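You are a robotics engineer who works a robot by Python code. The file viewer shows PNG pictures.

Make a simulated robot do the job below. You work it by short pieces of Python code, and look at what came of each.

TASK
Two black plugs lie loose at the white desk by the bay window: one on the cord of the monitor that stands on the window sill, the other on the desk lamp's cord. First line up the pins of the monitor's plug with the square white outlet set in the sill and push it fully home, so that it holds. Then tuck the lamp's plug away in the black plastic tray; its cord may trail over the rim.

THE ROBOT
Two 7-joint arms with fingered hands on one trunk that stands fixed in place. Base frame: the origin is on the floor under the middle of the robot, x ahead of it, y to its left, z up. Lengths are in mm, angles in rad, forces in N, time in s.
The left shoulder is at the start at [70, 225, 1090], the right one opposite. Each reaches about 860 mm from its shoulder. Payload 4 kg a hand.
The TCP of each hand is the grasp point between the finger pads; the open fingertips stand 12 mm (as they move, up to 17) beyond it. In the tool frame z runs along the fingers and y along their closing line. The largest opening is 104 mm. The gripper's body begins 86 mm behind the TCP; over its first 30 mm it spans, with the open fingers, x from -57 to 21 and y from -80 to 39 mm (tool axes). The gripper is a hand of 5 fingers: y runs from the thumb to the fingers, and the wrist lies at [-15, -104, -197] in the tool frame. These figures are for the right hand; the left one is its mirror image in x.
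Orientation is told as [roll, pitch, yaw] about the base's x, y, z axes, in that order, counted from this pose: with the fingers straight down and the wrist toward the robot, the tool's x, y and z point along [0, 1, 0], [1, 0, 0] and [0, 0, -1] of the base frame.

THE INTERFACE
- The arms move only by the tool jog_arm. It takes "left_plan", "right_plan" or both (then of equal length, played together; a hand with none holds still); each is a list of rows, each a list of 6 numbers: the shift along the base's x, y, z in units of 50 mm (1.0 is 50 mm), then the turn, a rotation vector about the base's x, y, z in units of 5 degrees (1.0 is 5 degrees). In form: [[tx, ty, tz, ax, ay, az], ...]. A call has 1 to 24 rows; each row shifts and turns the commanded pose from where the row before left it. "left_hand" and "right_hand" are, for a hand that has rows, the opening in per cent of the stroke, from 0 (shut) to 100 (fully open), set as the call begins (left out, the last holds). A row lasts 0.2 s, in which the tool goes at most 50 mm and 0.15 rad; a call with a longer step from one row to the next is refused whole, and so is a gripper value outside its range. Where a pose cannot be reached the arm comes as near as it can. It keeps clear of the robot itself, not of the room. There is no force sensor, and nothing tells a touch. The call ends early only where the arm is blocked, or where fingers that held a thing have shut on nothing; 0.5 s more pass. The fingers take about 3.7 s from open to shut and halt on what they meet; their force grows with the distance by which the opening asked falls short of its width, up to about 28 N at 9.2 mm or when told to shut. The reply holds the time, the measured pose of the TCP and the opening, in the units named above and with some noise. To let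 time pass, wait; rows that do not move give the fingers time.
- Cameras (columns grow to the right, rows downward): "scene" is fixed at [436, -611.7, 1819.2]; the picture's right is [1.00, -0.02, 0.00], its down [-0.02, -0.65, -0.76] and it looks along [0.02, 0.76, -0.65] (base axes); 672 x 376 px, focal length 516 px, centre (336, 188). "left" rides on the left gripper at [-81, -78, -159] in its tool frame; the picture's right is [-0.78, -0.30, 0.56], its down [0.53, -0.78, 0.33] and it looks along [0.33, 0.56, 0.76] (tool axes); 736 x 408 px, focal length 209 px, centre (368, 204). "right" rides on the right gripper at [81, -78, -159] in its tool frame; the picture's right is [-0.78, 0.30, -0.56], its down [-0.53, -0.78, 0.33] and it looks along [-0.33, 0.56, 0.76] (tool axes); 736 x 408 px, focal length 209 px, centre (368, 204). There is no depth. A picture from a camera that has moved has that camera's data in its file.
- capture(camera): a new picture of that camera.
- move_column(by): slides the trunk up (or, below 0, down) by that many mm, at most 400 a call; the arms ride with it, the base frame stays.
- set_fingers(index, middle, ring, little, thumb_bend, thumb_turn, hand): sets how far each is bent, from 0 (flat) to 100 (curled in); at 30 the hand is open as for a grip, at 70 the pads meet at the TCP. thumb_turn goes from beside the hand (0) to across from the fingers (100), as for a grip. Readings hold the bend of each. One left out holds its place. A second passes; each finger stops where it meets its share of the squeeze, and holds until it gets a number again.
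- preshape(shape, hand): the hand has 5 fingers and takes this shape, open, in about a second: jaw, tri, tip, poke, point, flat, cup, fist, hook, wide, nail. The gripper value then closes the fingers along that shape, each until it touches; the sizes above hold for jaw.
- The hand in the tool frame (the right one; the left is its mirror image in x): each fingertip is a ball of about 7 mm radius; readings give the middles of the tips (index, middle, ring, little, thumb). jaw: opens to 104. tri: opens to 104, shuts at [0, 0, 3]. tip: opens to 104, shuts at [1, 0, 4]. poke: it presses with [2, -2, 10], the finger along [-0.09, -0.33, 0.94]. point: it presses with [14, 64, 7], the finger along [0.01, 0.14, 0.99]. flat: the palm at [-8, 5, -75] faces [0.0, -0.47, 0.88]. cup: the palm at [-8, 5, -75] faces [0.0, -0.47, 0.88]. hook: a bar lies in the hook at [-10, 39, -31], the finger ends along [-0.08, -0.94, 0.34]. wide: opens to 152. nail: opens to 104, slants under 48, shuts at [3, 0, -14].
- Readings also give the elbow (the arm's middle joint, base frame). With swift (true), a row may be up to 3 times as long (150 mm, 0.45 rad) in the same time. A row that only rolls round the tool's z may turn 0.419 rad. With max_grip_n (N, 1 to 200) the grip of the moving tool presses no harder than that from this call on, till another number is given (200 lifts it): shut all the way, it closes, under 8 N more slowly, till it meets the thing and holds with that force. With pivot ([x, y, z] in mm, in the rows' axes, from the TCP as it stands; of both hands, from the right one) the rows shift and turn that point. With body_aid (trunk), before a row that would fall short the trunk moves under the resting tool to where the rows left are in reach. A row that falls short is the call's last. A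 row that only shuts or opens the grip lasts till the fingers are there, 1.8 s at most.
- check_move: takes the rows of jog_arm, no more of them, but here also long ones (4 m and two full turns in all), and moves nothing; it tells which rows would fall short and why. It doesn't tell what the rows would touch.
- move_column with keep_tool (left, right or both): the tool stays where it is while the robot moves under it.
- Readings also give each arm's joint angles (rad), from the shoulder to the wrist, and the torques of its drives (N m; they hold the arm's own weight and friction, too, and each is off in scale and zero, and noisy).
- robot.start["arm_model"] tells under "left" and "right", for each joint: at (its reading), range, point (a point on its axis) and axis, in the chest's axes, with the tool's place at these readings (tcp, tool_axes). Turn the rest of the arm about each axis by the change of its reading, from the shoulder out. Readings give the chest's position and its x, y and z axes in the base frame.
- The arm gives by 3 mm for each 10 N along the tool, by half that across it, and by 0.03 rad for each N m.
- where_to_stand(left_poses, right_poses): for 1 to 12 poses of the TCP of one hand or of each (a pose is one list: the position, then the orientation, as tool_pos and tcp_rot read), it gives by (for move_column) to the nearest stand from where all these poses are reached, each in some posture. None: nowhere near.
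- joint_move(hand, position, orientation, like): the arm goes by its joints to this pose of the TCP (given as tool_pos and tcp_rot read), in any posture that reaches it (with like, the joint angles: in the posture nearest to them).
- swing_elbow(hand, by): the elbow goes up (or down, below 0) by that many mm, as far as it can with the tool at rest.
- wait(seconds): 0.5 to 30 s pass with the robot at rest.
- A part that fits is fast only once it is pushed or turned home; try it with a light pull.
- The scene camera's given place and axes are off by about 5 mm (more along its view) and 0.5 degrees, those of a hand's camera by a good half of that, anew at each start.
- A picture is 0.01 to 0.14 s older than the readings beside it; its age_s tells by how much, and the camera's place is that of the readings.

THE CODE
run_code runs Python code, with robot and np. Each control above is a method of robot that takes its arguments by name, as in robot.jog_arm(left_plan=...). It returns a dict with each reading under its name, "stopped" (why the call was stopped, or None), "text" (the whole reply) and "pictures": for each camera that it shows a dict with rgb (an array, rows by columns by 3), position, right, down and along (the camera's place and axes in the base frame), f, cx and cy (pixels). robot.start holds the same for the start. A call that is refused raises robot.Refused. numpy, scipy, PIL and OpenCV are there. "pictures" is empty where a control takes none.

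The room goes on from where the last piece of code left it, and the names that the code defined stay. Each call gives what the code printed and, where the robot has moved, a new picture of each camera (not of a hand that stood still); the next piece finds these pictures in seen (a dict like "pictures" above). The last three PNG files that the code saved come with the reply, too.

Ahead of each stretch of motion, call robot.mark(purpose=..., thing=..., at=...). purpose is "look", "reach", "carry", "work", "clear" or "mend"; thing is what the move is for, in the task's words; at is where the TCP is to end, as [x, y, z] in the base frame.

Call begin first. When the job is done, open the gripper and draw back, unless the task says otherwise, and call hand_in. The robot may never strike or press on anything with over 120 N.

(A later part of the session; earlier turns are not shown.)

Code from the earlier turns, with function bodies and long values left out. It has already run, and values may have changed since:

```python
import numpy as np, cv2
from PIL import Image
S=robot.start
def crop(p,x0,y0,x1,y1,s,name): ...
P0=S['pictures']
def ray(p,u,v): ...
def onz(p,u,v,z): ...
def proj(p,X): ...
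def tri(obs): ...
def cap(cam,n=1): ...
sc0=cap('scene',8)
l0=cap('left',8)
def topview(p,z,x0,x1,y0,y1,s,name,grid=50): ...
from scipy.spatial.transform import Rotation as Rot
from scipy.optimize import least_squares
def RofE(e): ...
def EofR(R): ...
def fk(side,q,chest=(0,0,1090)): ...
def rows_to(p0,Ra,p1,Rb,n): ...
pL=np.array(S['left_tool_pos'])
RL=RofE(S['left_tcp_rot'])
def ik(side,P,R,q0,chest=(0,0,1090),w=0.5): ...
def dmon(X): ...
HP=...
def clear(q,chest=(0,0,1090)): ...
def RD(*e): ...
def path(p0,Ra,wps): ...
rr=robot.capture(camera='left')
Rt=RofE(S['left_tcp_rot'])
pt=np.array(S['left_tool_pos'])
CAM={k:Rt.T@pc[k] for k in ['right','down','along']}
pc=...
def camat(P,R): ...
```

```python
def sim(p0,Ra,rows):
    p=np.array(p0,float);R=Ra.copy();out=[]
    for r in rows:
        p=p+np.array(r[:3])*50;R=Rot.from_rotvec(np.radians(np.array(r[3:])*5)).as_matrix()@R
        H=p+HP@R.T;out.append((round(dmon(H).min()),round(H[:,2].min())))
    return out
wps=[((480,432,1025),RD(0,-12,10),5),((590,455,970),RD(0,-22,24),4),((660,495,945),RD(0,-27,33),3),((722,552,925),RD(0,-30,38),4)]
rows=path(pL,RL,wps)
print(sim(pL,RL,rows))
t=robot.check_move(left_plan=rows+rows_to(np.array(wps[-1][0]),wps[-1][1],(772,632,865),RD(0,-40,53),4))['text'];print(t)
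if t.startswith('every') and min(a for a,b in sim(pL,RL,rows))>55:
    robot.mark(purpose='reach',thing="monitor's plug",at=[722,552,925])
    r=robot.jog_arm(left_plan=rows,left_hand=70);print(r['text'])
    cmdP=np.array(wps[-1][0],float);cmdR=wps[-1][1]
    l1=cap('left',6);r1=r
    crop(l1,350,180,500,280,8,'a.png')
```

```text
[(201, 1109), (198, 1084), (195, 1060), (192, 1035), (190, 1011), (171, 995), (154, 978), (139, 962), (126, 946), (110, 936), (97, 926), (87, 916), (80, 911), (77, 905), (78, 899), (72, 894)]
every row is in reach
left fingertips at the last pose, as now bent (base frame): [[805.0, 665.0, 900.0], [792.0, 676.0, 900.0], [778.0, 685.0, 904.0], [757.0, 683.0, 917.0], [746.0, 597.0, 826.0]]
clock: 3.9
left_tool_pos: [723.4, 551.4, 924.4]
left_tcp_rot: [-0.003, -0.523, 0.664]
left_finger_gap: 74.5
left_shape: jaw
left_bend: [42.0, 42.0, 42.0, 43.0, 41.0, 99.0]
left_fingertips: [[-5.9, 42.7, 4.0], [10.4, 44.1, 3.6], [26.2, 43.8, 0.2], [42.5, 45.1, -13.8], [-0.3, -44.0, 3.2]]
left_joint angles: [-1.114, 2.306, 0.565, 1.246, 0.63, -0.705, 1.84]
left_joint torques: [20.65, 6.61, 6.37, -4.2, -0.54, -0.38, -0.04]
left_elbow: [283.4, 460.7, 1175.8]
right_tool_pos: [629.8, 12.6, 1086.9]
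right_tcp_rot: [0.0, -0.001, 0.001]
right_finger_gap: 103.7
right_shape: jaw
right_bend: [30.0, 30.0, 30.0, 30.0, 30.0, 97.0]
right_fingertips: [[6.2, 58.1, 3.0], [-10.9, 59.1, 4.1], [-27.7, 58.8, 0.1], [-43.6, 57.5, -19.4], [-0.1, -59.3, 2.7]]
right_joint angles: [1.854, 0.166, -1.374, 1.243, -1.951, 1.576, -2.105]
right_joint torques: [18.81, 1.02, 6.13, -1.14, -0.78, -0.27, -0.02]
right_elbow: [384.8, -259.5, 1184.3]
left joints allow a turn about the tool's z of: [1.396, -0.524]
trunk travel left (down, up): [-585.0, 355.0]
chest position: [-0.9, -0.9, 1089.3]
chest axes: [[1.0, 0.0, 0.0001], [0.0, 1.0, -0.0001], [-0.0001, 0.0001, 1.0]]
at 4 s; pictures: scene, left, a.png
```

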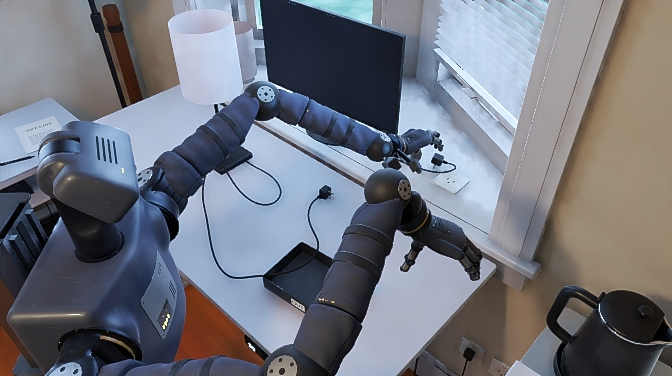

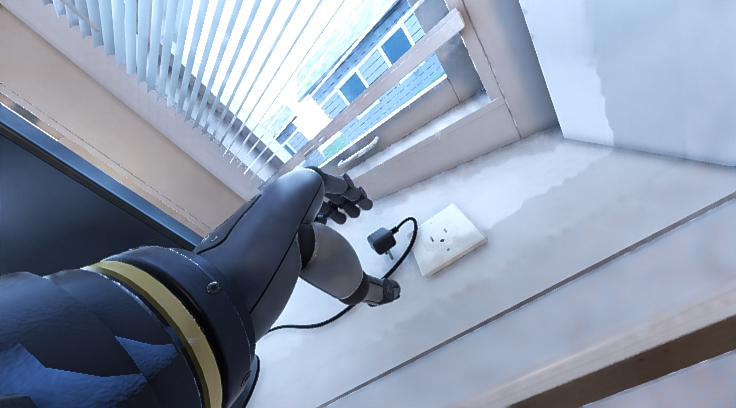

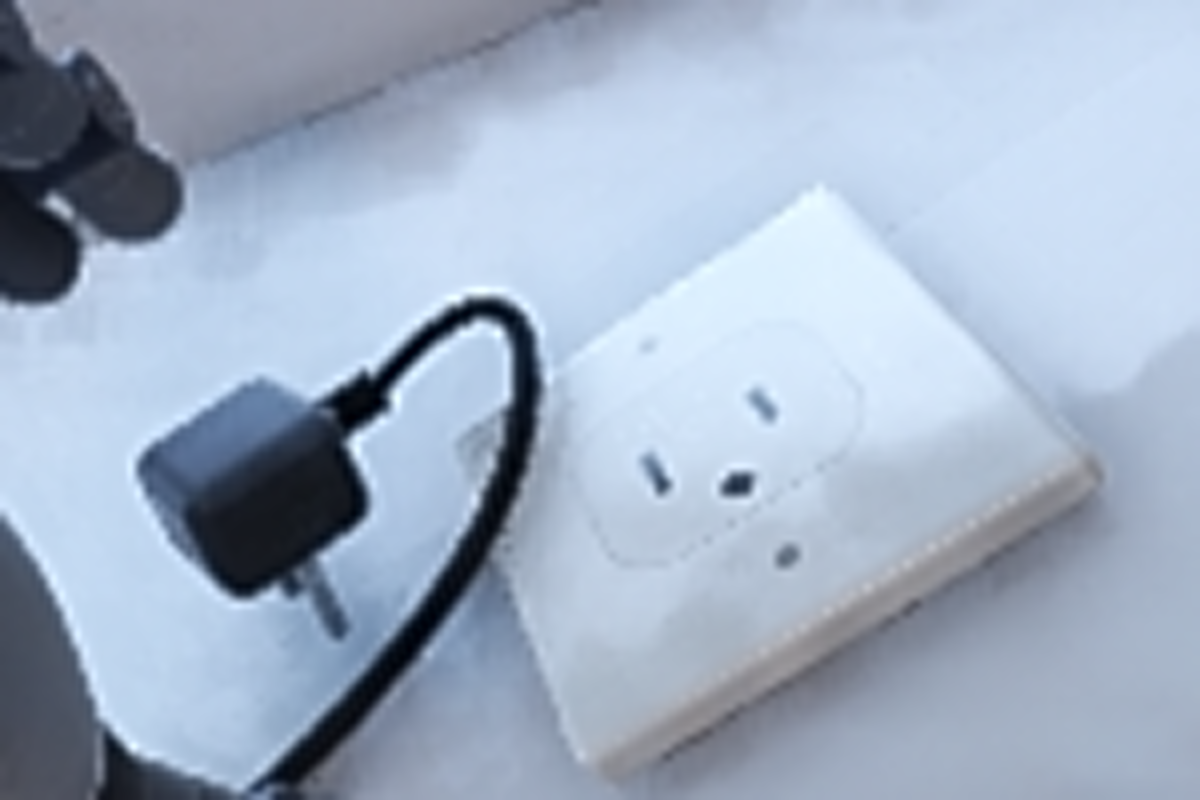

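```python
def cropg(p,x0,y0,x1,y1,s,name,g=1.0,lo=0,hi=255,marks=None,lines=None):
    c=np.asarray(p['rgb'][y0:y1,x0:x1],np.float32)
    c=cv2.resize(c,None,fx=s,fy=s,interpolation=cv2.INTER_CUBIC)
    c=(np.clip((c-lo)/(hi-lo),0,1)**g*255).astype(np.uint8)
    f=lambda uv:(int(round((uv[0]-x0)*s)),int(round((uv[1]-y0)*s)))
    if marks is not None:
        for X in marks: cv2.drawMarker(c,f(proj(p,X)),(255,0,0),cv2.MARKER_CROSS,9,1)
    if lines is not None:
        for A,B in lines: cv2.line(c,f(proj(p,A)),f(proj(p,B)),(255,60,0),1,cv2.LINE_AA)
    if name: Image.fromarray(c).save(name)
    return c
cropg(l1,360,215,410,265,20,'a.png',0.6)
cropg(l1,405,198,495,283,12,'b.png',1,110,255)
cropg(l0,398,258,446,298,20,'c.png',0.6)
A=lambda x,y:(l1,350+x/8,180+y/8)
B=lambda x,y:(sc0,420+x/16,140+y/16)
C=lambda x,y:(l0,335+x/16,145+y/16)
print('slot L',tri([A(655,474),B(447,621),C(412,424)]),tri([A(655,474),C(412,424)]))
print('slot R',tri([A(763,405),B(543,669),C(447,332)]),tri([A(763,405),C(447,332)]))
print('earth',tri([A(738,484),B(454,680),C(473,386)]),tri([A(738,484),C(473,386)]))
print('pin tip',tri([A(340,635),B(214,458)]))
print('relief end',tri([A(378,390),B(440,372)]))
```

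```text
slot L (array([793.99, 567.1 , 837.73]), [array([ 0.5, -1.5]), array([-1.3,  1.5]), array([-1.3, -0.4])]) (array([788.29, 563.21, 840.24]), [array([0.5, 1. ]), array([-0.3, -0.2])])
slot R (array([809.15, 553.22, 836.97]), [array([ 0.5, -1.8]), array([-1.4,  1.6]), array([-1.4, -0.3])]) (array([801.75, 548.58, 840.86]), [array([0.4, 0.9]), array([-0.3, -0.2])])
earth (array([793.06, 552.2 , 836.45]), [array([ 0.4, -1.2]), array([-1.2,  1.3]), array([-1.2, -0.4])]) (array([788.02, 548.96, 838.65]), [array([0.5, 1.1]), array([-0.4, -0.2])])
pin tip (array([771.88, 654.84, 809.52]), [array([-1.3, -1.2]), array([-0.2,  0.9])])
relief end (array([811.18, 644.32, 838.56]), [array([-1.4, -0.7]), array([0. , 0.8])])
at 4 s; pictures: a.png, b.png, c.png
```

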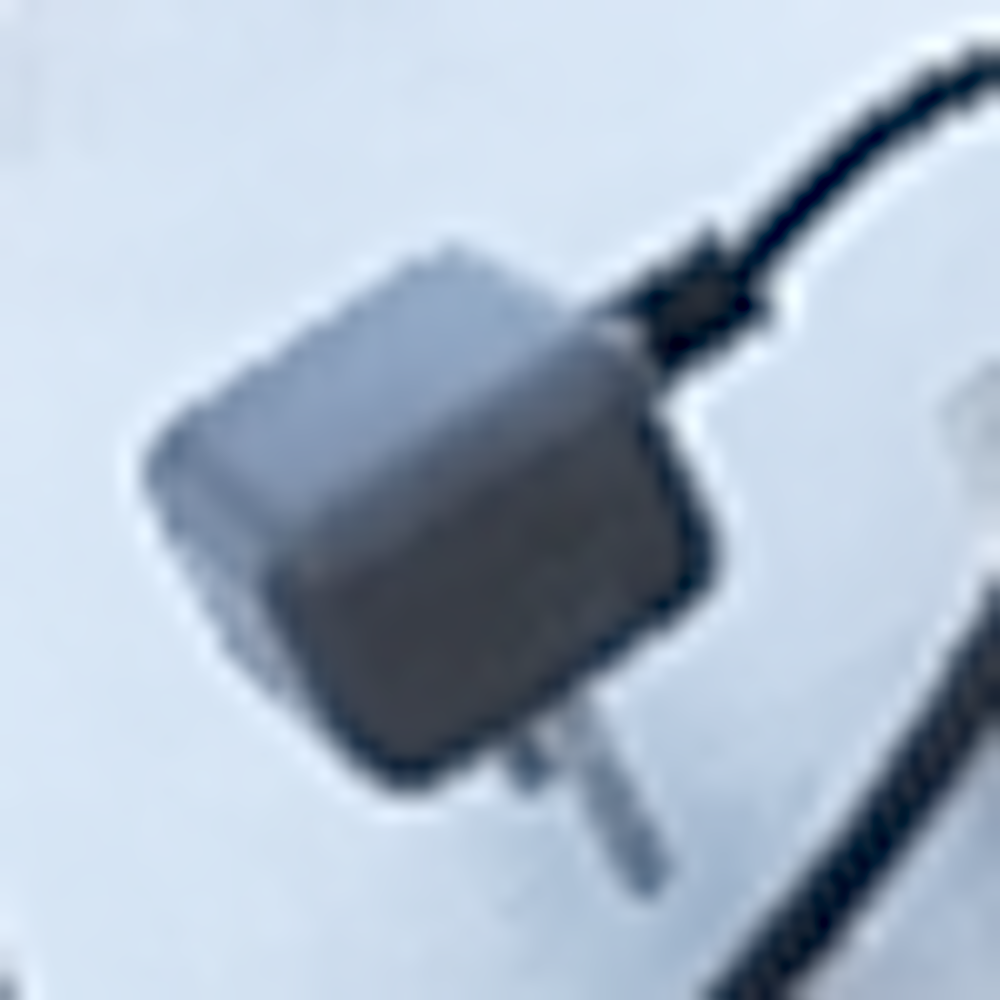

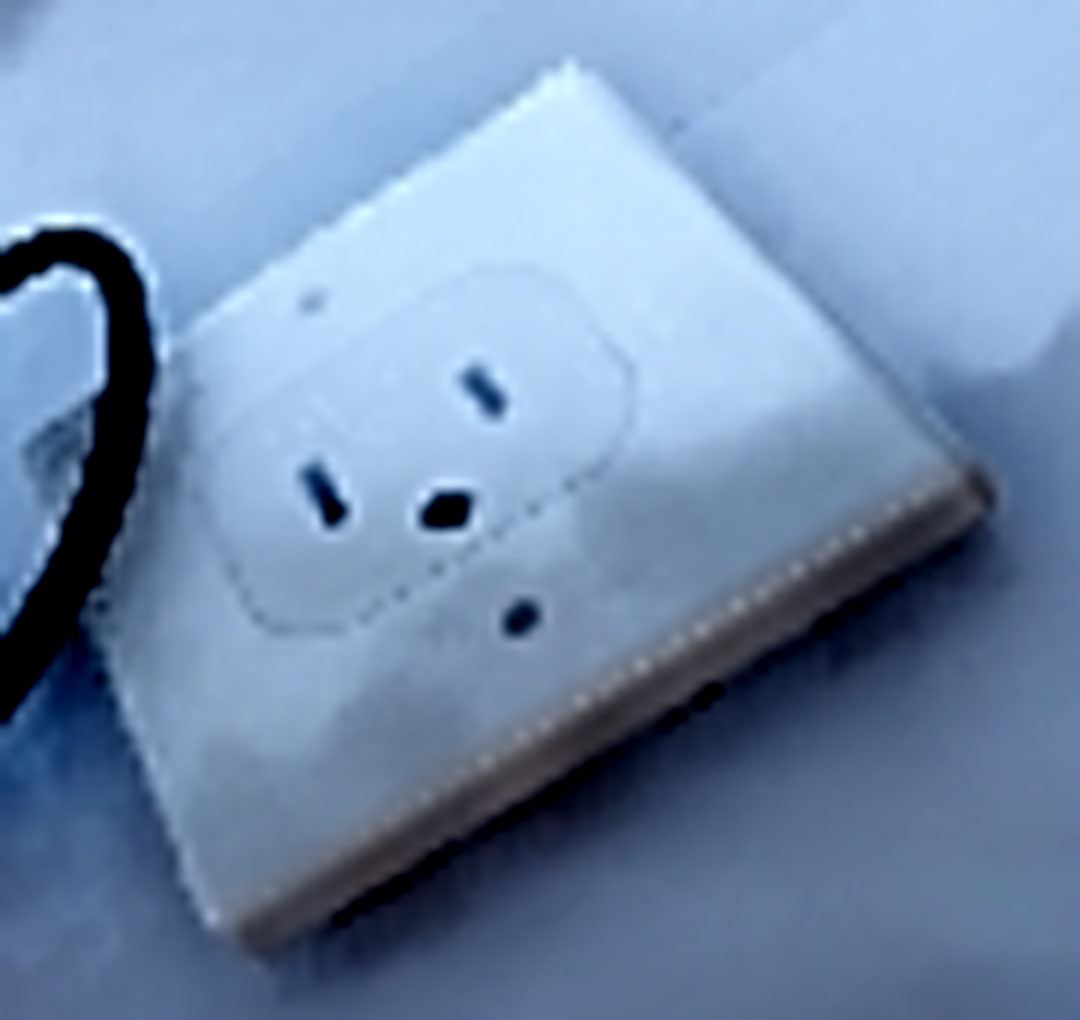

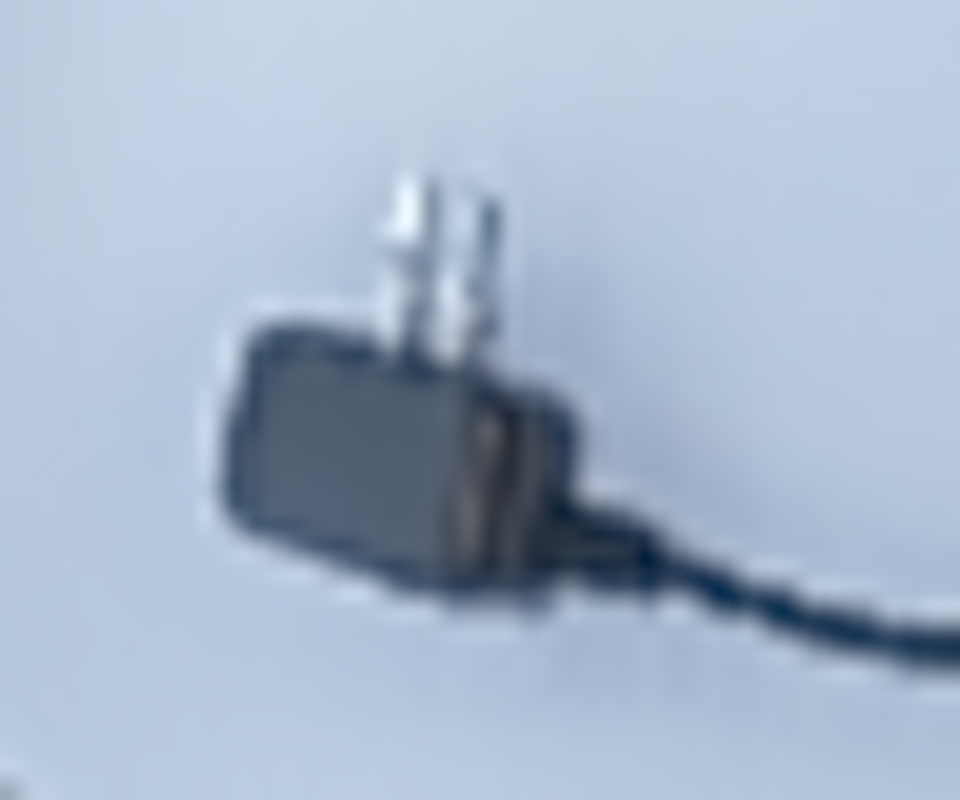

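```python
sc1=cap('scene',8)
D=lambda x,y:(405+x/12,198+y/12)
for nm,uv in dict(slotL=D(324,494),slotR=D(483,392),earth=D(447,510),screwN=D(521,617),screwF=D(312,301),cFR=D(570,55),cNR=D(975,458),cNL=D(225,940),bNR=D(1000,500),bNL=D(255,960)).items():
    print(nm,onz(l1,*uv,839.5))
E=lambda x,y:(360+x/20,215+y/20)
for z in (833,830,827):
    a=onz(l1,*E(650,885),z);b=onz(l1,*E(537,780),z);print(z,a,b,np.linalg.norm(a-b),np.degrees(np.arctan2(*(b-a)[[1,0]])))
    print('  up',(proj(l1,a+[0,0,19])-[360,215])*20)
topview(l1,839.5,730,870,490,630,7,'a.png',20)
cropg(sc1,340,100,480,200,8,'b.png',0.7)
cropg(l1,310,160,420,320,6,'c.png',0.6)
```

```text
slotL [790.5  565.08 839.5 ]
slotR [804.21 550.94 839.5 ]
earth [788.98 549.59 839.5 ]
screwN [776.87 537.09 839.5 ]
screwF [817.83 578.08 839.5 ]
cFR [854.01 557.43 839.5 ]
cNR [796.47 499.99 839.5 ]
cNL [739.01 554.73 839.5 ]
bNR [792.04 496.99 839.5 ]
bNL [737.69 550.72 839.5 ]
833 [757.77 622.99 833.  ] [765.09 640.06 833.  ] 18.570349658577538 66.787673480357
  up [492.4  729.43]
830 [759.37 626.53 830.  ] [766.8  643.87 830.  ] 18.861420969840395 66.78767348035733
  up [494.89 731.88]
827 [760.96 630.08 827.  ] [768.51 647.68 827.  ] 19.152492281103342 66.78767348035703
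  up [497.31 734.26]
at 4 s; pictures: a.png, b.png, c.png
```

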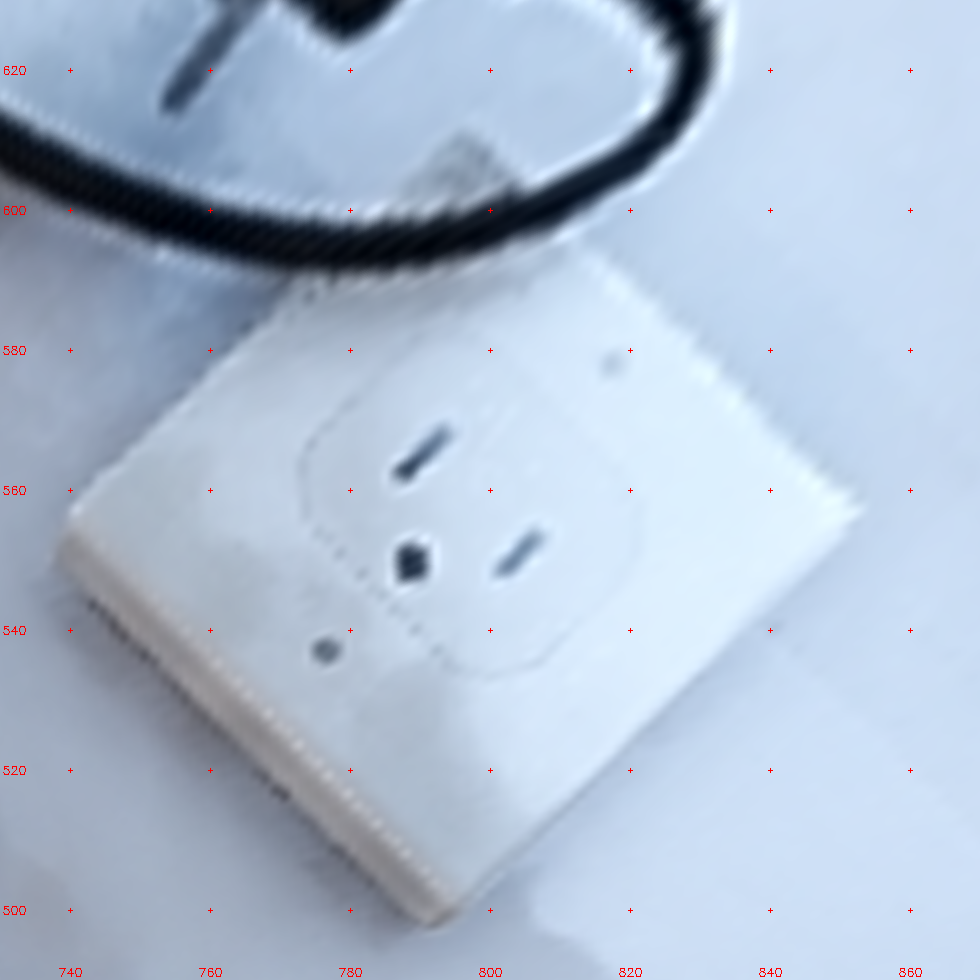

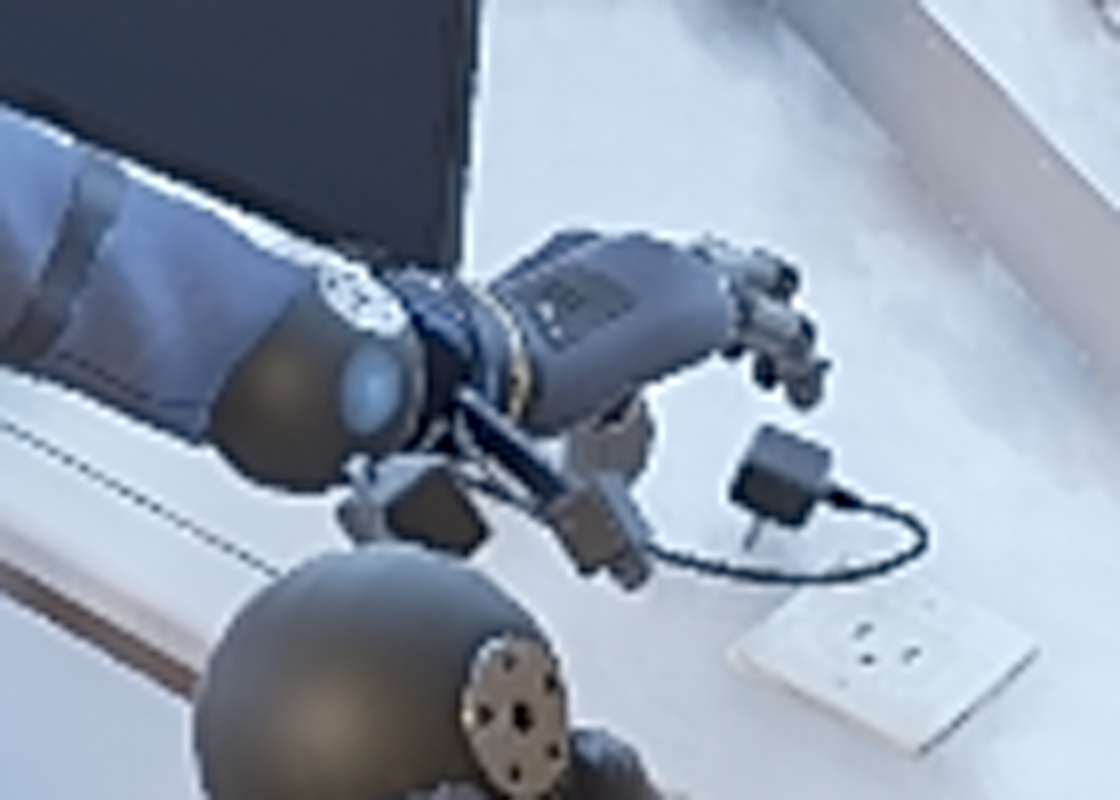

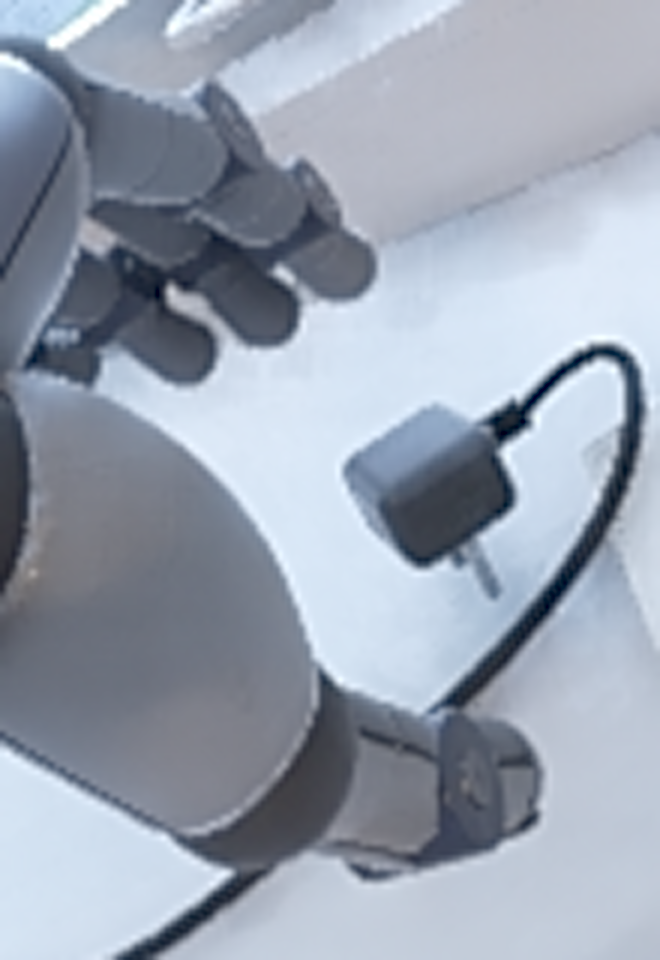

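```python
from scipy.spatial import ConvexHull
def fib(n):
    i=np.arange(n)+.5;ph=np.arccos(1-2*i/n);th=np.pi*(1+5**.5)*i
    return np.stack([np.cos(th)*np.sin(ph),np.sin(th)*np.sin(ph),np.cos(ph)],-1)
SG=np.array([[a,b,c] for a in(-1,1) for b in(-1,1) for c in(-1,1)])
FB=fib(150)
# plug frame: x = cord direction, y = pin line, z = up (pins along -z), origin in the middle of the pin face
def bodypts(d):
    Lc,Lw,Lp,r=d
    return ((SG*(np.array([Lc,Lw,Lp])/2-r))[:,None]+FB*r).reshape(-1,3)+[0,0,Lp/2]
def sdist(uvs,pts):
    h=ConvexHull(uvs);return (pts@h.equations[:,:2].T+h.equations[:,2]).max(1)
def wire(O,R,d,pl=19):
    Lc,Lw,Lp,r=d;V=SG*np.array([Lc,Lw,Lp])/2+[0,0,Lp/2];L=[]
    for i in range(8):
        for j in range(i):
            if np.abs(SG[i]-SG[j]).sum()==2:L.append((V[i],V[j]))
    L+=[(np.array([0,s*9.5,0]),np.array([0,s*9.5,-pl])) for s in(-1,1)]
    return [(O+R@a,O+R@b) for a,b in L]
# shift of the scene picture so that it agrees with the hand camera at the outlet
ZO=841.
sL=onz(l1,*D(324,494),ZO);sR=onz(l1,*D(483,392),ZO);ea=onz(l1,*D(447,510),ZO)
off=np.mean([np.array(B(*b)[1:])-proj(sc0,X) for X,b in[(sL,(447,621)),(sR,(543,669)),(ea,(454,680))]],0);print(off,sL,sR)
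def fixsc(p):
    p=dict(p);p['cx']=336+off[0];p['cy']=188+off[1];return p
scf=fixsc(sc0)
o1=np.array([E(*a) for a in[(450,243),(520,280),(575,310),(670,410),(700,485),(718,555),(700,605),(620,660),(500,745),(410,795),(360,780),(280,705),(225,640),(180,555),(143,475),(160,435),(250,370),(350,303)]])
o2=np.array([B(*a)[1:] for a in[(250,203),(310,225),(375,250),(387,280),(345,385),(320,418),(250,395),(185,368),(176,340),(200,280),(225,225)]])
def res(x):
    O=x[:3];R=Rot.from_euler('xyz',x[3:6]).as_matrix();d=x[6:10];pl=x[10]
    W=bodypts(d)@R.T+O
    t1=O+R@[0,-9.5,-pl];t2=O+R@[0,9.5,-pl]
    m=O+R@[0,-9.5,-pl+15];u0,u1=proj(l1,t1),proj(l1,m);n=np.array([-(u1-u0)[1],(u1-u0)[0]]);n/=np.linalg.norm(n)
    e=O+R@[x[11],0,x[12]]
    return np.r_[sdist(proj(l1,W),o1)/.3,sdist(proj(scf,W),o2)/.3,(proj(l1,t1)-E(650,882))/.3,(proj(l1,t2)-E(537,778))/.3,(proj(scf,t1)-B(214,456)[1:])/.4,
       (np.array(E(572,710))-u0)@n/.3,(proj(l1,e)-E(738,272))/.4,(proj(scf,e)-B(440,372)[1:])/.6,(t1[2]-t2[2])/.3,(pl-19)/2,(d[3]-4)/1]
s=least_squares(res,np.r_[767,630,851,0,0.3,-0.4,32,32,24,4,19,28,16]);x=s.x
print(x[:3],np.degrees(x[3:6]),x[6:],s.cost);print(np.sqrt(np.diag(np.linalg.inv(s.jac.T@s.jac))))
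Op=x[:3];Rp=Rot.from_euler('xyz',x[3:6]).as_matrix();dims=x[6:10]
print('tip',Op+Rp@[0,0,-x[10]],'centre',Op+Rp@[0,0,dims[2]/2])
cropg(l1,360,215,410,265,20,'a.png',0.6,lines=wire(Op,Rp,dims,x[10]))
cropg(scf,420,140,470,190,20,'b.png',0.6,lines=wire(Op,Rp,dims,x[10]));
```

```text
[ 2.66 -1.24] [789.41 563.71 841.  ] [803.  549.7 841. ]
[763.47 624.16 855.52] [ -0.49  14.79 -22.47] [31.1  31.24 22.1   4.84 18.4  28.56 12.68] 36.641643370390426
[0.74 1.6  1.36 0.01 0.01 0.02 0.53 1.47 0.98 0.65 0.73 0.63 0.87]
tip [759.07 625.81 837.73] centre [766.12 623.17 866.2 ]
at 4 s; pictures: a.png, b.png
```

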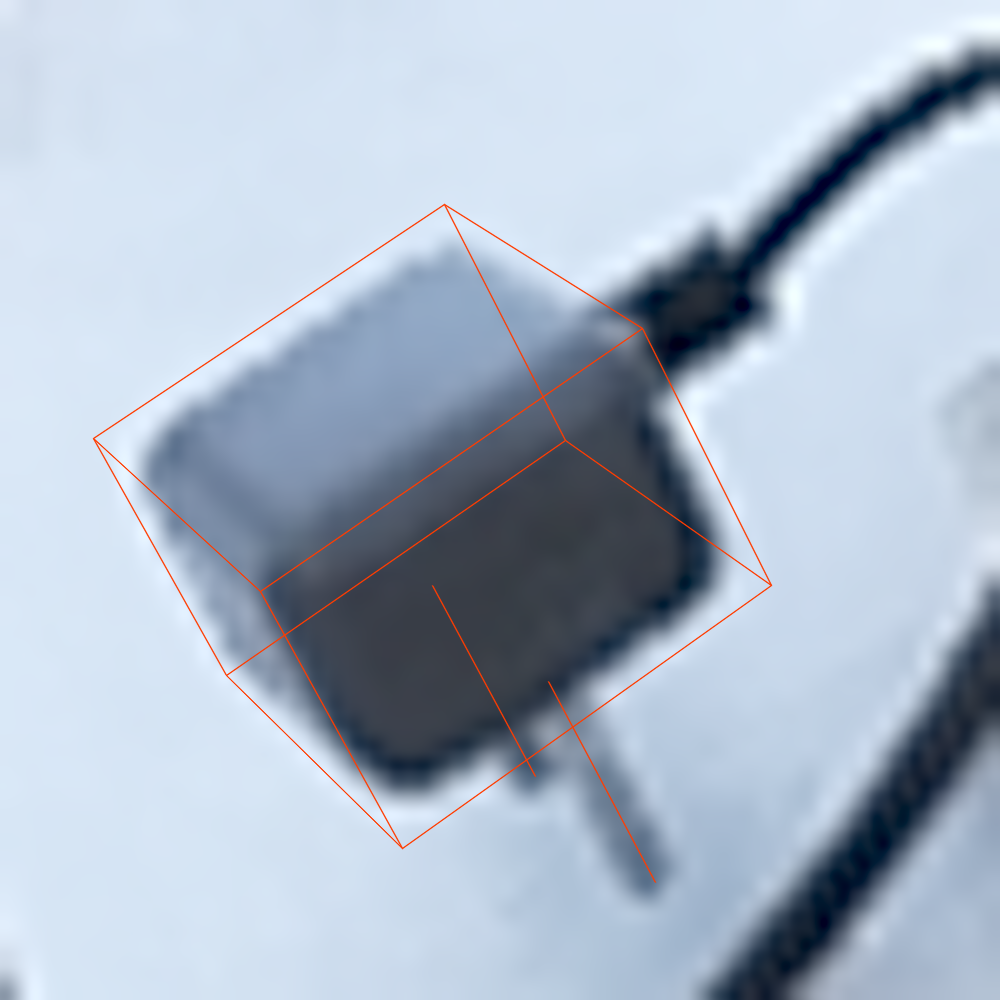

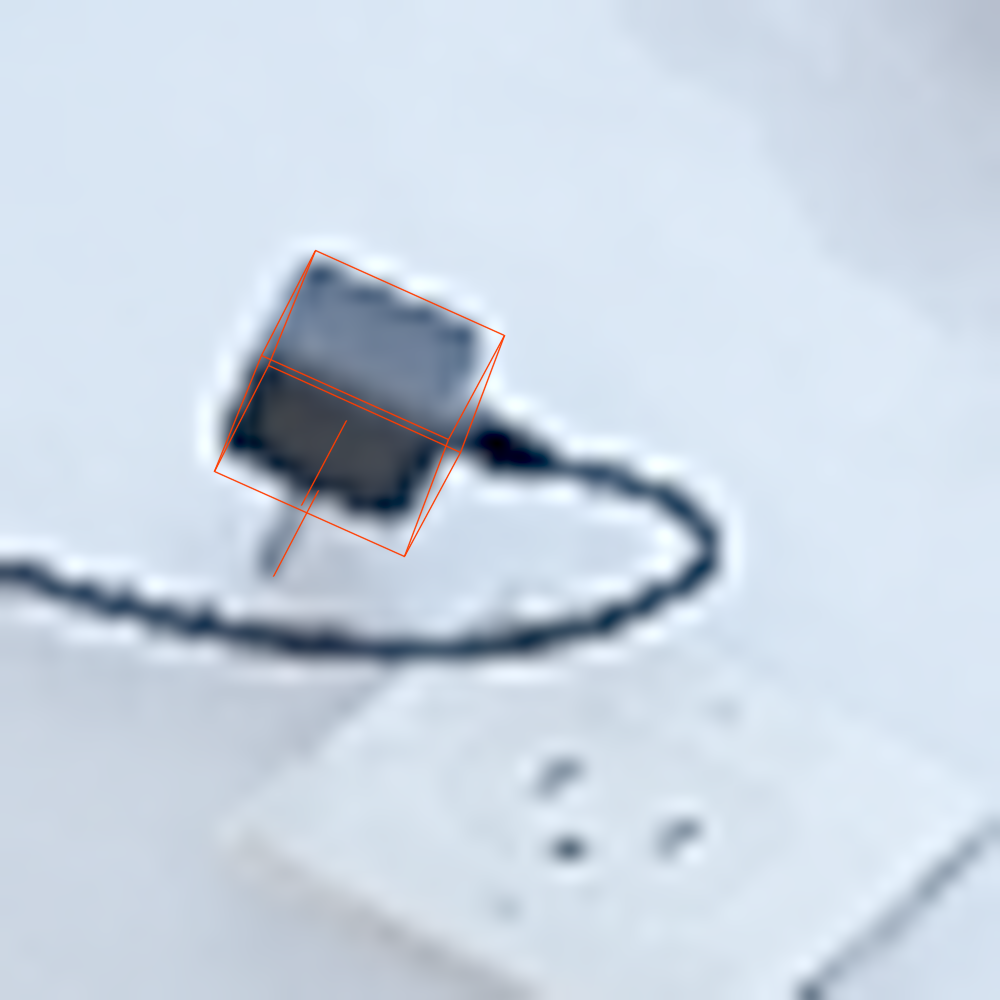

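```python
def handsph(gap=75):
    g=gap/2+7;Sp=[[15,-104,-197,46],[15,-71,-153,42],[-85,-85,-168,35],[-50,-85,-170,18]]
    for y,z in [(-50,-125),(-25,-108),(0,-95),(22,-80)]:
        for x in (2,34): Sp.append([x,y,z,24])
    for x,xt,zt in [(-13,-6,4),(8,10.5,4),(28,27,0),(47,42,-13)]:
        Sp+=[[x,38,-68,12],[(x+xt)/2,28+g*.55,-33,11],[xt,14+g*.85,-12+min(zt,0),9],[xt,g,zt,7.5]]
    Sp+=[[-3,-40,-85,19],[-3,-30-g*.35,-55,18],[0,-12-g*.8,-20,11],[0,-g,3,8]]
    return np.array(Sp,float)
def ground(X):
    return np.where(X[:,0]+X[:,1]>1075,835,801)
def hclear(P,R,gap=75):
    Sp=handsph(gap);W=Sp[:,:3]@R.T+P
    return round((dmon(W)-Sp[:,3]).min()-8),round((W[:,2]-Sp[:,3]-ground(W)).min())
im=cropg(sc1,340,100,480,200,8,None,0.7);scf1=fixsc(sc1)
for s_ in handsph():
    X=cmdP+cmdR@s_[:3];u=proj(scf1,X);rad=s_[3]*516.5/((X-scf1['position'])@scf1['along'])
    cv2.circle(im,(int((u[0]-340)*8),int((u[1]-100)*8)),int(rad*8),(255,0,0),1)
Image.fromarray(im).save('a.png')
print('mon corners',onz(scf1,268,82,934),onz(scf1,396,137,934))
qc=np.array(r1['left_joint angles'])
def evalq(qa,qb,n=13):
    ps=[];cm=[];cg=[];cl=[]
    for t in np.linspace(0,1,n):
        p,R,pts=fk('left',qa+(qb-qa)*t);a,b=hclear(p,R)
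        arm=np.linspace(pts[3],pts[5],6)
        ps.append(p);cm.append(min(a,dmon(arm).min()-55));cg.append(min(b,arm[:,2].min()-50-801));cl.append(np.linalg.norm(arm[:,:2]-[107,745],axis=1).min()-95-50)
    ps=np.array(ps);d=ps[-1]-ps[0];t=np.clip((ps-ps[0])@d/(d@d+1e-9),0,1)
    dev=np.linalg.norm(ps-ps[0]-t[:,None]*d,axis=1).max()
    return ps,np.array(cm),np.array(cg),np.array(cl),dev,min(ps[0,2],ps[-1,2])-ps[:,2].min()
for P,e in [((560,400,980),(0,-30,15)),((600,330,980),(0,-30,10)),((500,330,980),(0,-30,10))]:
  for q0 in ([1.2,0.8,-0.9,0.7,1.0,-0.8,0.0],[0.6,0.4,0.3,1.2,-0.5,-0.8,0.0],[1.9,0.8,-2.2,1.2,0.6,-0.8,1.8]):
    q1,err=ik('left',np.array(P),RD(*e),np.array(q0));ps,cm,cg,cl,dev,sink=evalq(qc,q1)
    print(P,q1,round(err,1),cm.min(),cg.min(),cl.min(),dev,sink,ps[6])
```

```text
mon corners [229.14 992.06 934.  ] [636.9  650.84 934.  ]
(560, 400, 980) [ 0.95  1.44 -0.88  2.17  0.51 -1.07  1.2 ] 0.0 -17 57 46.06350468061757 219.8322217570954 0.0 [531.97 667.88 986.73]
(560, 400, 980) [ 0.51  0.25  0.36  2.17  0.17 -1.57 -0.04] 0.0 -19 -31.439499325973884 44.78735501320193 278.9114059353533 37.44176948517941 [477.55 699.95 915.65]
(560, 400, 980) [ 2.12  1.45 -2.12  2.17  0.5  -1.    1.35] 0.0 -19 57 46.03399455757736 331.0224794037369 12.192756980641889 [453.4  734.12 967.78]
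(600, 330, 980) [ 0.84  1.1  -0.66  2.1   0.45 -1.23  1.  ] 0.0 -17 47.0 46.10136148139739 237.56624045091215 16.120070212514975 [523.24 675.6  940.99]
(600, 330, 980) [ 0.58  0.14  0.21  2.1   0.07 -1.53 -0.03] 0.0 -19 -35.21803409939889 43.70511605511274 302.1146215250743 84.28583850097141 [470.29 703.85 874.8 ]
(600, 330, 980) [ 2.15  1.19 -2.23  2.1   0.48 -0.98  1.54] 0.0 -20 13 42.53624109524196 320.44440342277215 58.93159433416952 [475.77 707.44 901.8 ]
(500, 330, 980) [ 0.99  1.48 -0.93  2.44  0.48 -1.2   1.31] 0.0 -16 57 45.97758339875912 192.2477637333062 0.0 [526.69 621.12 974.32]
(500, 330, 980) [ 0.42  0.19  0.3   2.44  0.18 -1.73  0.01] 0.0 -16 -48.34645895440951 45.98607651279076 258.5710588371227 57.73841452289025 [469.04 645.72 881.58]
(500, 330, 980) [ 2.11  1.48 -2.09  2.44  0.47 -1.15  1.41] 0.0 -18 57 45.93323373738755 300.4106687146933 4.606801756493269 [456.51 687.8  963.72]
at 4 s; pictures: a.png
```

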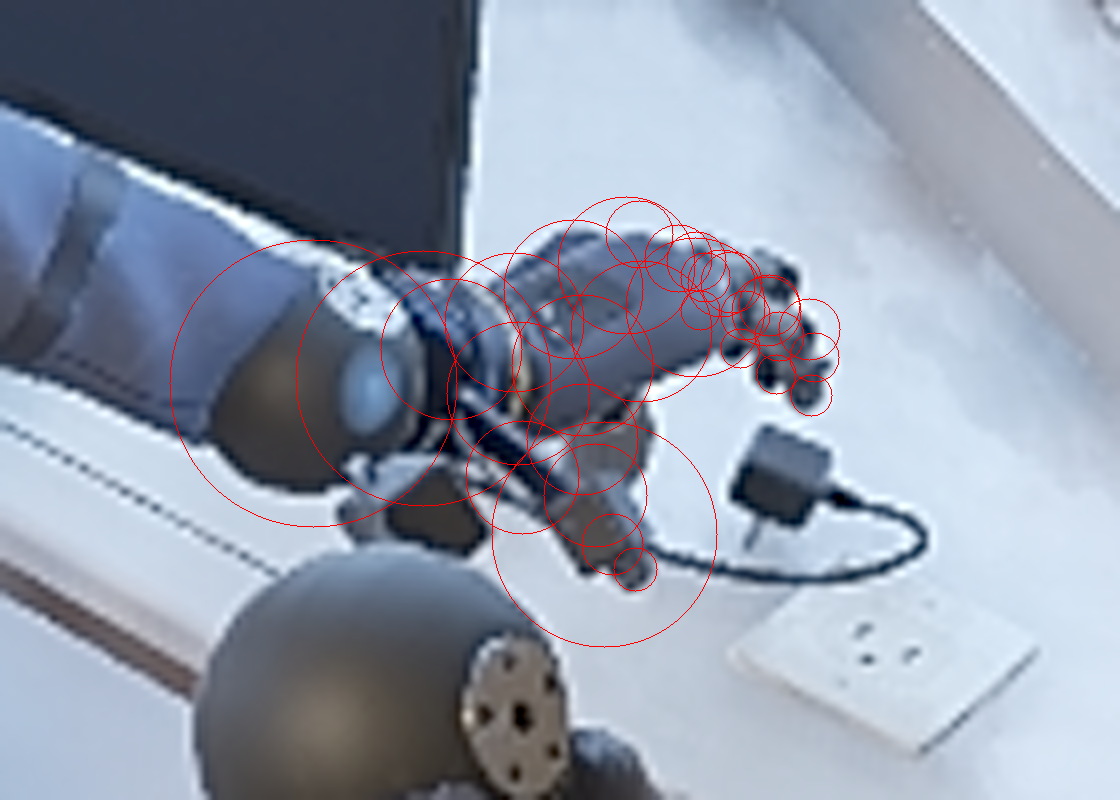

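```python
monA=np.array([639,651.]);monB=np.array([229,992.])
def handsph(gap=75):
    g=gap/2+7;Sp=[[15,-104,-197,40],[15,-71,-153,35],[-84,-82,-165,24],[-45,-85,-170,12]]
    for y,z in [(-50,-125),(-25,-108),(0,-95),(22,-80)]:
        for x in (0,36): Sp.append([x,y,z,22])
    for x,xt,zt in [(-13,-6,4),(8,10.5,4),(28,27,0),(47,42,-13)]:
        Sp+=[[x,38,-68,12],[(x+xt)/2,28+g*.55,-33,11],[xt,14+g*.85,-12+min(zt,0),9],[xt,g,zt,7.5]]
    Sp+=[[-3,-40,-85,19],[-3,-30-g*.35,-55,18],[0,-12-g*.8,-20,11],[0,-g,3,8]]
    return np.array(Sp,float)
def RG(psi,eps,phi):
    # closing line at azimuth psi, elevation eps; fingers tilted by phi about it (positive: toward azimuth psi+90)
    return RD(phi,-eps,psi)
def wd(P,R,dz=0): return np.linalg.norm(P+R@[15,-104.5,-197.2]-[69,224,1090+dz])
Pc=np.array([767.5,626,864.]);wv=Rp[:,1]
print(RG(0,0,50)[:,2])
for psi in (67,62,57,52,47):
  for eps in (0,8,14,20):
    for phi in (-25,-35,-45,-55):
        R=RG(psi,eps,phi);P=Pc-R@[-3,0,3.5]
        dl=R@np.array([-6,46,1.]);dl/=np.linalg.norm(dl)
        if wd(P,R,-50)<636 and hclear(P,R,55)[0]>5: print(psi,eps,phi,'d',round(np.degrees(np.arccos(R[:,1]@wv))),round(np.degrees(np.arccos(dl@wv))),'w',round(wd(P,R)),round(wd(P,R,-50)),hclear(P,R,55))
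# how far may the wrist go?
for pit in (22,24,26,28,30):
    R=RD(0,-pit,25);P=np.array([800,556,850.]);W=P+R@[15,-104.5,-197.2]
    print(pit,np.linalg.norm(W[:2]-[69,224]),W[2],robot.where_to_stand(left_poses=[list(P)+list(EofR(R))])['text'])
```

```text
[ 0.    0.77 -0.64]
67 8 -55 d 8 15 w 627 617 (8, -1)
67 14 -25 d 14 18 w 636 631 (19, 12)
67 14 -35 d 14 19 w 626 619 (6, 11)
67 14 -55 d 14 21 w 623 613 (10, 3)
67 20 -25 d 20 24 w 627 621 (21, 8)
67 20 -35 d 20 25 w 619 611 (10, 8)
67 20 -45 d 20 26 w 616 607 (10, 8)
67 20 -55 d 20 27 w 621 609 (14, 7)
62 14 -25 d 16 21 w 636 631 (13, 12)
62 20 -25 d 21 26 w 626 620 (15, 8)
62 20 -45 d 21 27 w 622 612 (6, 8)
62 20 -55 d 21 28 w 629 617 (9, 7)
57 14 -25 d 18 24 w 638 633 (9, 12)
57 20 -25 d 23 29 w 627 621 (9, 8)
22 632.0954442216035 993.6942671086076 by: None
24 627.1849109672694 987.6471850456998 by: None
26 622.4884007319491 981.4324010907371 by: None
28 618.0116349820971 975.0574870006548 by: None
30 613.7600674489555 968.5302096262913 by: None
at 4 s; pictures: scene
```

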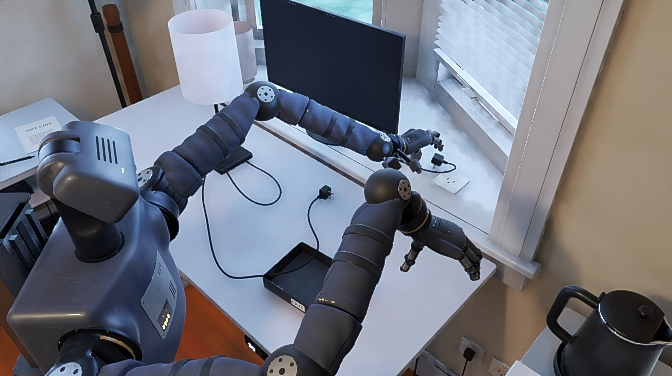

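```python
u=np.array([0.62,0.55,0.56]);u/=np.linalg.norm(u)
for L in (600,615,625,632,637,641,646,652,660):
    R=RD(0,-70,40);P=np.array([69,224,1090.])+u*L-R@[15,-104.5,-197.2]
    print(L,robot.check_move(left_plan=rows_to(cmdP,cmdR,P,R,14))['text'].split('\n')[0],'|',robot.where_to_stand(left_poses=[list(P)+list(EofR(R))])['text'])
for pit in (35,40,50,60):
    R=RD(0,-pit,25);P=np.array([800,556,850.]);W=P+R@[15,-104.5,-197.2]
    print(pit,np.linalg.norm(W[:2]-[69,224]),W[2],robot.where_to_stand(left_poses=[list(P)+list(EofR(R))])['text'])
Po=np.array([796.2,556.7,853.])
for psi in (-46,-40,-34):
  for eps in (0,6,12):
    for phi in (35,40,45,50,55):
        R=RG(psi,eps,phi);P=Po-R@[-3,0,3.5]
        print(psi,eps,phi,round(wd(P,R)),round(wd(P,R,-50)),round(wd(P,R,-90)),hclear(P,R,32),camat(P,R)['position'])
```

```text
600 every row is in reach | by: 200.0
615 every row is in reach | by: 300.0
625 every row is in reach | by: 300.0
632 every row is in reach | by: 300.0
637 every row is in reach | by: 300.0
641 every row is in reach | by: 300.0
646 left hand would fall short: row 14 (row 14: the arm is stretched; short by 6.0 mm and 0.0 rad; the last pose is in reach with the trunk moved by 100.0 mm; with body_aid the robot looks for a place from which the rows are in reach) | by: 300.0
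652 left hand would fall short: row 14 (row 14: the arm is stretched; short by 19.0 mm and 0.017 rad; the last pose is in reach with the trunk moved by 150.0 mm; with body_aid the robot looks for a place from which the rows are in reach) | by: 300.0
660 left hand would fall short: row 14 (row 14: the arm is stretched; short by 38.0 mm and 0.052 rad; the last pose is in reach with the trunk moved by 150.0 mm; with body_aid the robot looks for a place from which the rows are in reach) | by: 300.0
35 604.1496881206059 951.5980455351048 by: -100.0
40 596.0515338389566 933.8926589708192 by: -100.0
50 584.6264196376349 896.7060723242523 by: -200.0
60 579.8318220451519 858.1003453045262 by: -200.0
-46 0 35 676 674 674 (42, 8) [628.   503.4  941.36]
-46 0 40 663 659 659 (51, 8) [622.89 498.47 927.25]
-46 0 45 651 646 646 (61, 8) [618.69 494.41 912.58]
-46 0 50 640 634 633 (71, 8) [615.42 491.25 897.45]
-46 0 55 631 624 622 (81, 8) [613.12 489.02 881.99]
-46 6 35 674 670 670 (28, 10) [621.88 509.73 932.67]
-46 6 40 660 656 655 (40, 10) [617.8  503.74 918.64]
-46 6 45 649 643 642 (52, 10) [614.66 498.58 904.05]
-46 6 50 638 632 630 (63, 10) [612.49 494.29 889.  ]
-46 6 55 630 622 619 (74, 10) [611.31 490.9  873.62]
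-46 12 35 672 667 666 (18, 7) [616.43 515.38 923.11]
-46 12 40 659 654 652 (31, 7) [613.36 508.34 909.31]
-46 12 45 648 641 639 (44, 8) [611.28 502.08 894.96]
-46 12 50 638 630 627 (57, 8) [610.19 496.67 880.16]
-46 12 55 629 621 617 (68, 7) [610.12 492.13 865.03]
-40 0 35 669 666 667 (57, 8) [634.49 486.11 941.36]
-40 0 40 656 653 653 (68, 8) [629.93 480.67 927.25]
-40 0 45 645 640 639 (78, 8) [626.17 476.19 912.58]
-40 0 50 634 629 627 (89, 8) [623.25 472.71 897.45]
-40 0 55 626 619 617 (99, 8) [621.19 470.26 881.99]
-40 6 35 664 660 660 (45, 10) [627.75 491.77 932.67]
-40 6 40 652 647 646 (57, 10) [624.31 485.38 918.64]
-40 6 45 641 635 634 (70, 10) [621.73 479.92 904.05]
-40 6 50 631 625 622 (81, 10) [620.02 475.42 889.  ]
-40 6 55 623 615 612 (91, 10) [619.2  471.93 873.62]
-40 12 35 661 656 655 (35, 7) [621.73 496.82 923.11]
-40 12 40 649 643 641 (49, 7) [619.42 489.49 909.31]
-40 12 45 638 631 629 (63, 8) [618.   483.05 894.96]
-40 12 50 629 621 618 (75, 8) [617.49 477.55 880.16]
-40 12 55 621 613 609 (84, 7) [617.89 473.03 865.03]
-34 0 35 664 661 661 (72, 8) [642.76 469.59 941.36]
-34 0 40 652 648 648 (84, 8) [638.79 463.71 927.25]
-34 0 45 641 636 635 (95, 8) [635.52 458.86 912.58]
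-34 0 50 631 626 624 (106, 8) [632.98 455.1  897.45]
-34 0 55 623 616 614 (113, 8) [631.19 452.44 881.99]
-34 6 35 657 653 653 (61, 10) [635.46 474.52 932.67]
-34 6 40 645 641 640 (74, 10) [632.71 467.81 918.64]
-34 6 45 635 629 628 (87, 10) [630.71 462.1  904.05]
-34 6 50 626 620 617 (98, 10) [629.48 457.45 889.  ]
-34 6 55 619 611 608 (105, 10) [629.03 453.89 873.62]
-34 12 35 651 646 645 (53, 7) [628.95 478.91 923.11]
-34 12 40 640 634 633 (67, 7) [627.41 471.38 909.31]
-34 12 45 630 624 621 (81, 8) [626.67 464.83 894.96]
-34 12 50 622 615 612 (90, 8) [626.74 459.31 880.16]
-34 12 55 616 607 603 (99, 8) [627.61 454.85 865.03]
at 4 s; pictures: scene
```

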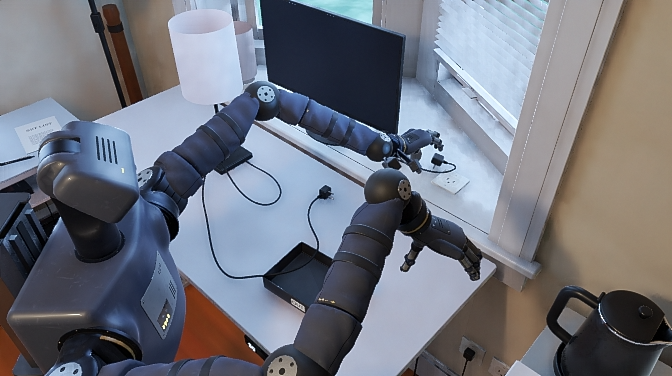

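```python
for psi in (72,77):
  for eps in (8,14):
    for phi in (-25,-32,-40):
        R=RG(psi,eps,phi);P=Pc-R@[-2,0,3.5]
        print(psi,eps,phi,'d',round(np.degrees(np.arccos(R[:,1]@wv))),'w',round(wd(P,R)),round(wd(P,R,-50)),hclear(P,R,55))
R1=RG(70,14,-28)
Rz=lambda a:Rot.from_euler('z',a,degrees=True).as_matrix()
for Pn in [(690,555),(690,590),(705,575),(720,560),(720,590),(735,575)]:
  for y in (15,25,35):
    Ra=Rz(y-67.5)@R1;C_=np.r_[Pn,864];Pa=C_-Ra@[-2,0,3.5]
    Rb=RG(y,0,68);Pb=C_-Rb@[-2,0,3.5];Rm=RG(y,7,20);Pm=C_-Rm@[-2,0,3.5]
    print(Pn,y,'anchor',round(np.linalg.norm(np.array(Pn)-[480,850])),'start',round(wd(Pa,Ra,-50)),hclear(Pa,Ra,50),'mid',round(wd(Pm,Rm,-50)),hclear(Pm,Rm,50),'end',round(wd(Pb,Rb,-50)),hclear(Pb,Rb,50),camat(Pb,Rb)['position'])
topview(scf,835,400,900,400,900,2,'a.png')
topview(l1,835,400,900,400,900,2,'b.png')
cropg(sc1,0,150,300,376,4,'c.png',0.6);
```

```text
72 8 -25 d 10 w 648 644 (23, 16)
72 8 -32 d 10 w 637 632 (13, 14)
72 8 -40 d 10 w 627 622 (6, 10)
72 14 -25 d 15 w 638 633 (24, 12)
72 14 -32 d 15 w 628 622 (16, 12)
72 14 -40 d 15 w 620 613 (11, 12)
77 8 -25 d 13 w 650 646 (25, 16)
77 8 -32 d 13 w 637 633 (17, 14)
77 8 -40 d 13 w 626 620 (13, 10)
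77 14 -25 d 17 w 641 637 (26, 12)
77 14 -32 d 17 w 629 624 (18, 12)
77 14 -40 d 17 w 620 613 (14, 12)
(690, 555) 15 anchor 362 start 600 (-3, 13) mid 568 (75, 18) end 588 (105, 18) [661.03 359.82 851.12]
(690, 555) 25 anchor 362 start 574 (3, 13) mid 576 (72, 18) end 621 (100, 18) [695.36 357.76 851.12]
(690, 555) 35 anchor 362 start 553 (7, 13) mid 588 (63, 18) end 656 (95, -8) [729.53 361.69 851.12]
(690, 590) 15 anchor 334 start 623 (-25, 13) mid 584 (43, 18) end 596 (83, 18) [661.03 394.82 851.12]
(690, 590) 25 anchor 334 start 597 (-27, 13) mid 590 (45, 18) end 629 (79, -8) [695.36 392.76 851.12]
(690, 590) 35 anchor 334 start 575 (-17, 13) mid 601 (44, 18) end 663 (75, -8) [729.53 396.69 851.12]
(705, 575) 15 anchor 355 start 624 (-23, 13) mid 590 (63, 18) end 607 (98, 18) [676.03 379.82 851.12]
(705, 575) 25 anchor 355 start 599 (-10, 13) mid 597 (66, 18) end 639 (100, -8) [710.36 377.76 851.12]
(705, 575) 35 anchor 355 start 577 (-7, 13) mid 609 (65, 18) end 675 (95, -8) [744.53 381.69 851.12]
(720, 560) 15 anchor 376 start 626 (-4, 13) mid 597 (82, 18) end 618 (114, 18) [691.03 364.82 851.12]
(720, 560) 25 anchor 376 start 601 (5, 13) mid 605 (87, 18) end 651 (119, -8) [725.36 362.76 851.12]
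(720, 560) 35 anchor 376 start 580 (13, 13) mid 617 (86, 18) end 686 (114, -8) [759.53 366.69 851.12]
(720, 590) 15 anchor 354 start 646 (-25, 13) mid 611 (56, 18) end 625 (93, -8) [691.03 394.82 851.12]
(720, 590) 25 anchor 354 start 620 (-24, 13) mid 617 (62, 18) end 657 (97, -8) [725.36 392.76 851.12]
(720, 590) 35 anchor 354 start 598 (-10, 13) mid 629 (66, 18) end 692 (101, -8) [759.53 396.69 851.12]
(735, 575) 15 anchor 375 start 647 (-22, 13) mid 617 (76, 18) end 636 (110, -8) [706.03 379.82 851.12]
(735, 575) 25 anchor 375 start 622 (-3, 13) mid 625 (83, 18) end 668 (115, -8) [740.36 377.76 851.12]
(735, 575) 35 anchor 375 start 601 (6, 13) mid 637 (87, 18) end 704 (119, -8) [774.53 381.69 851.12]
at 4 s; pictures: a.png, b.png, c.png
```

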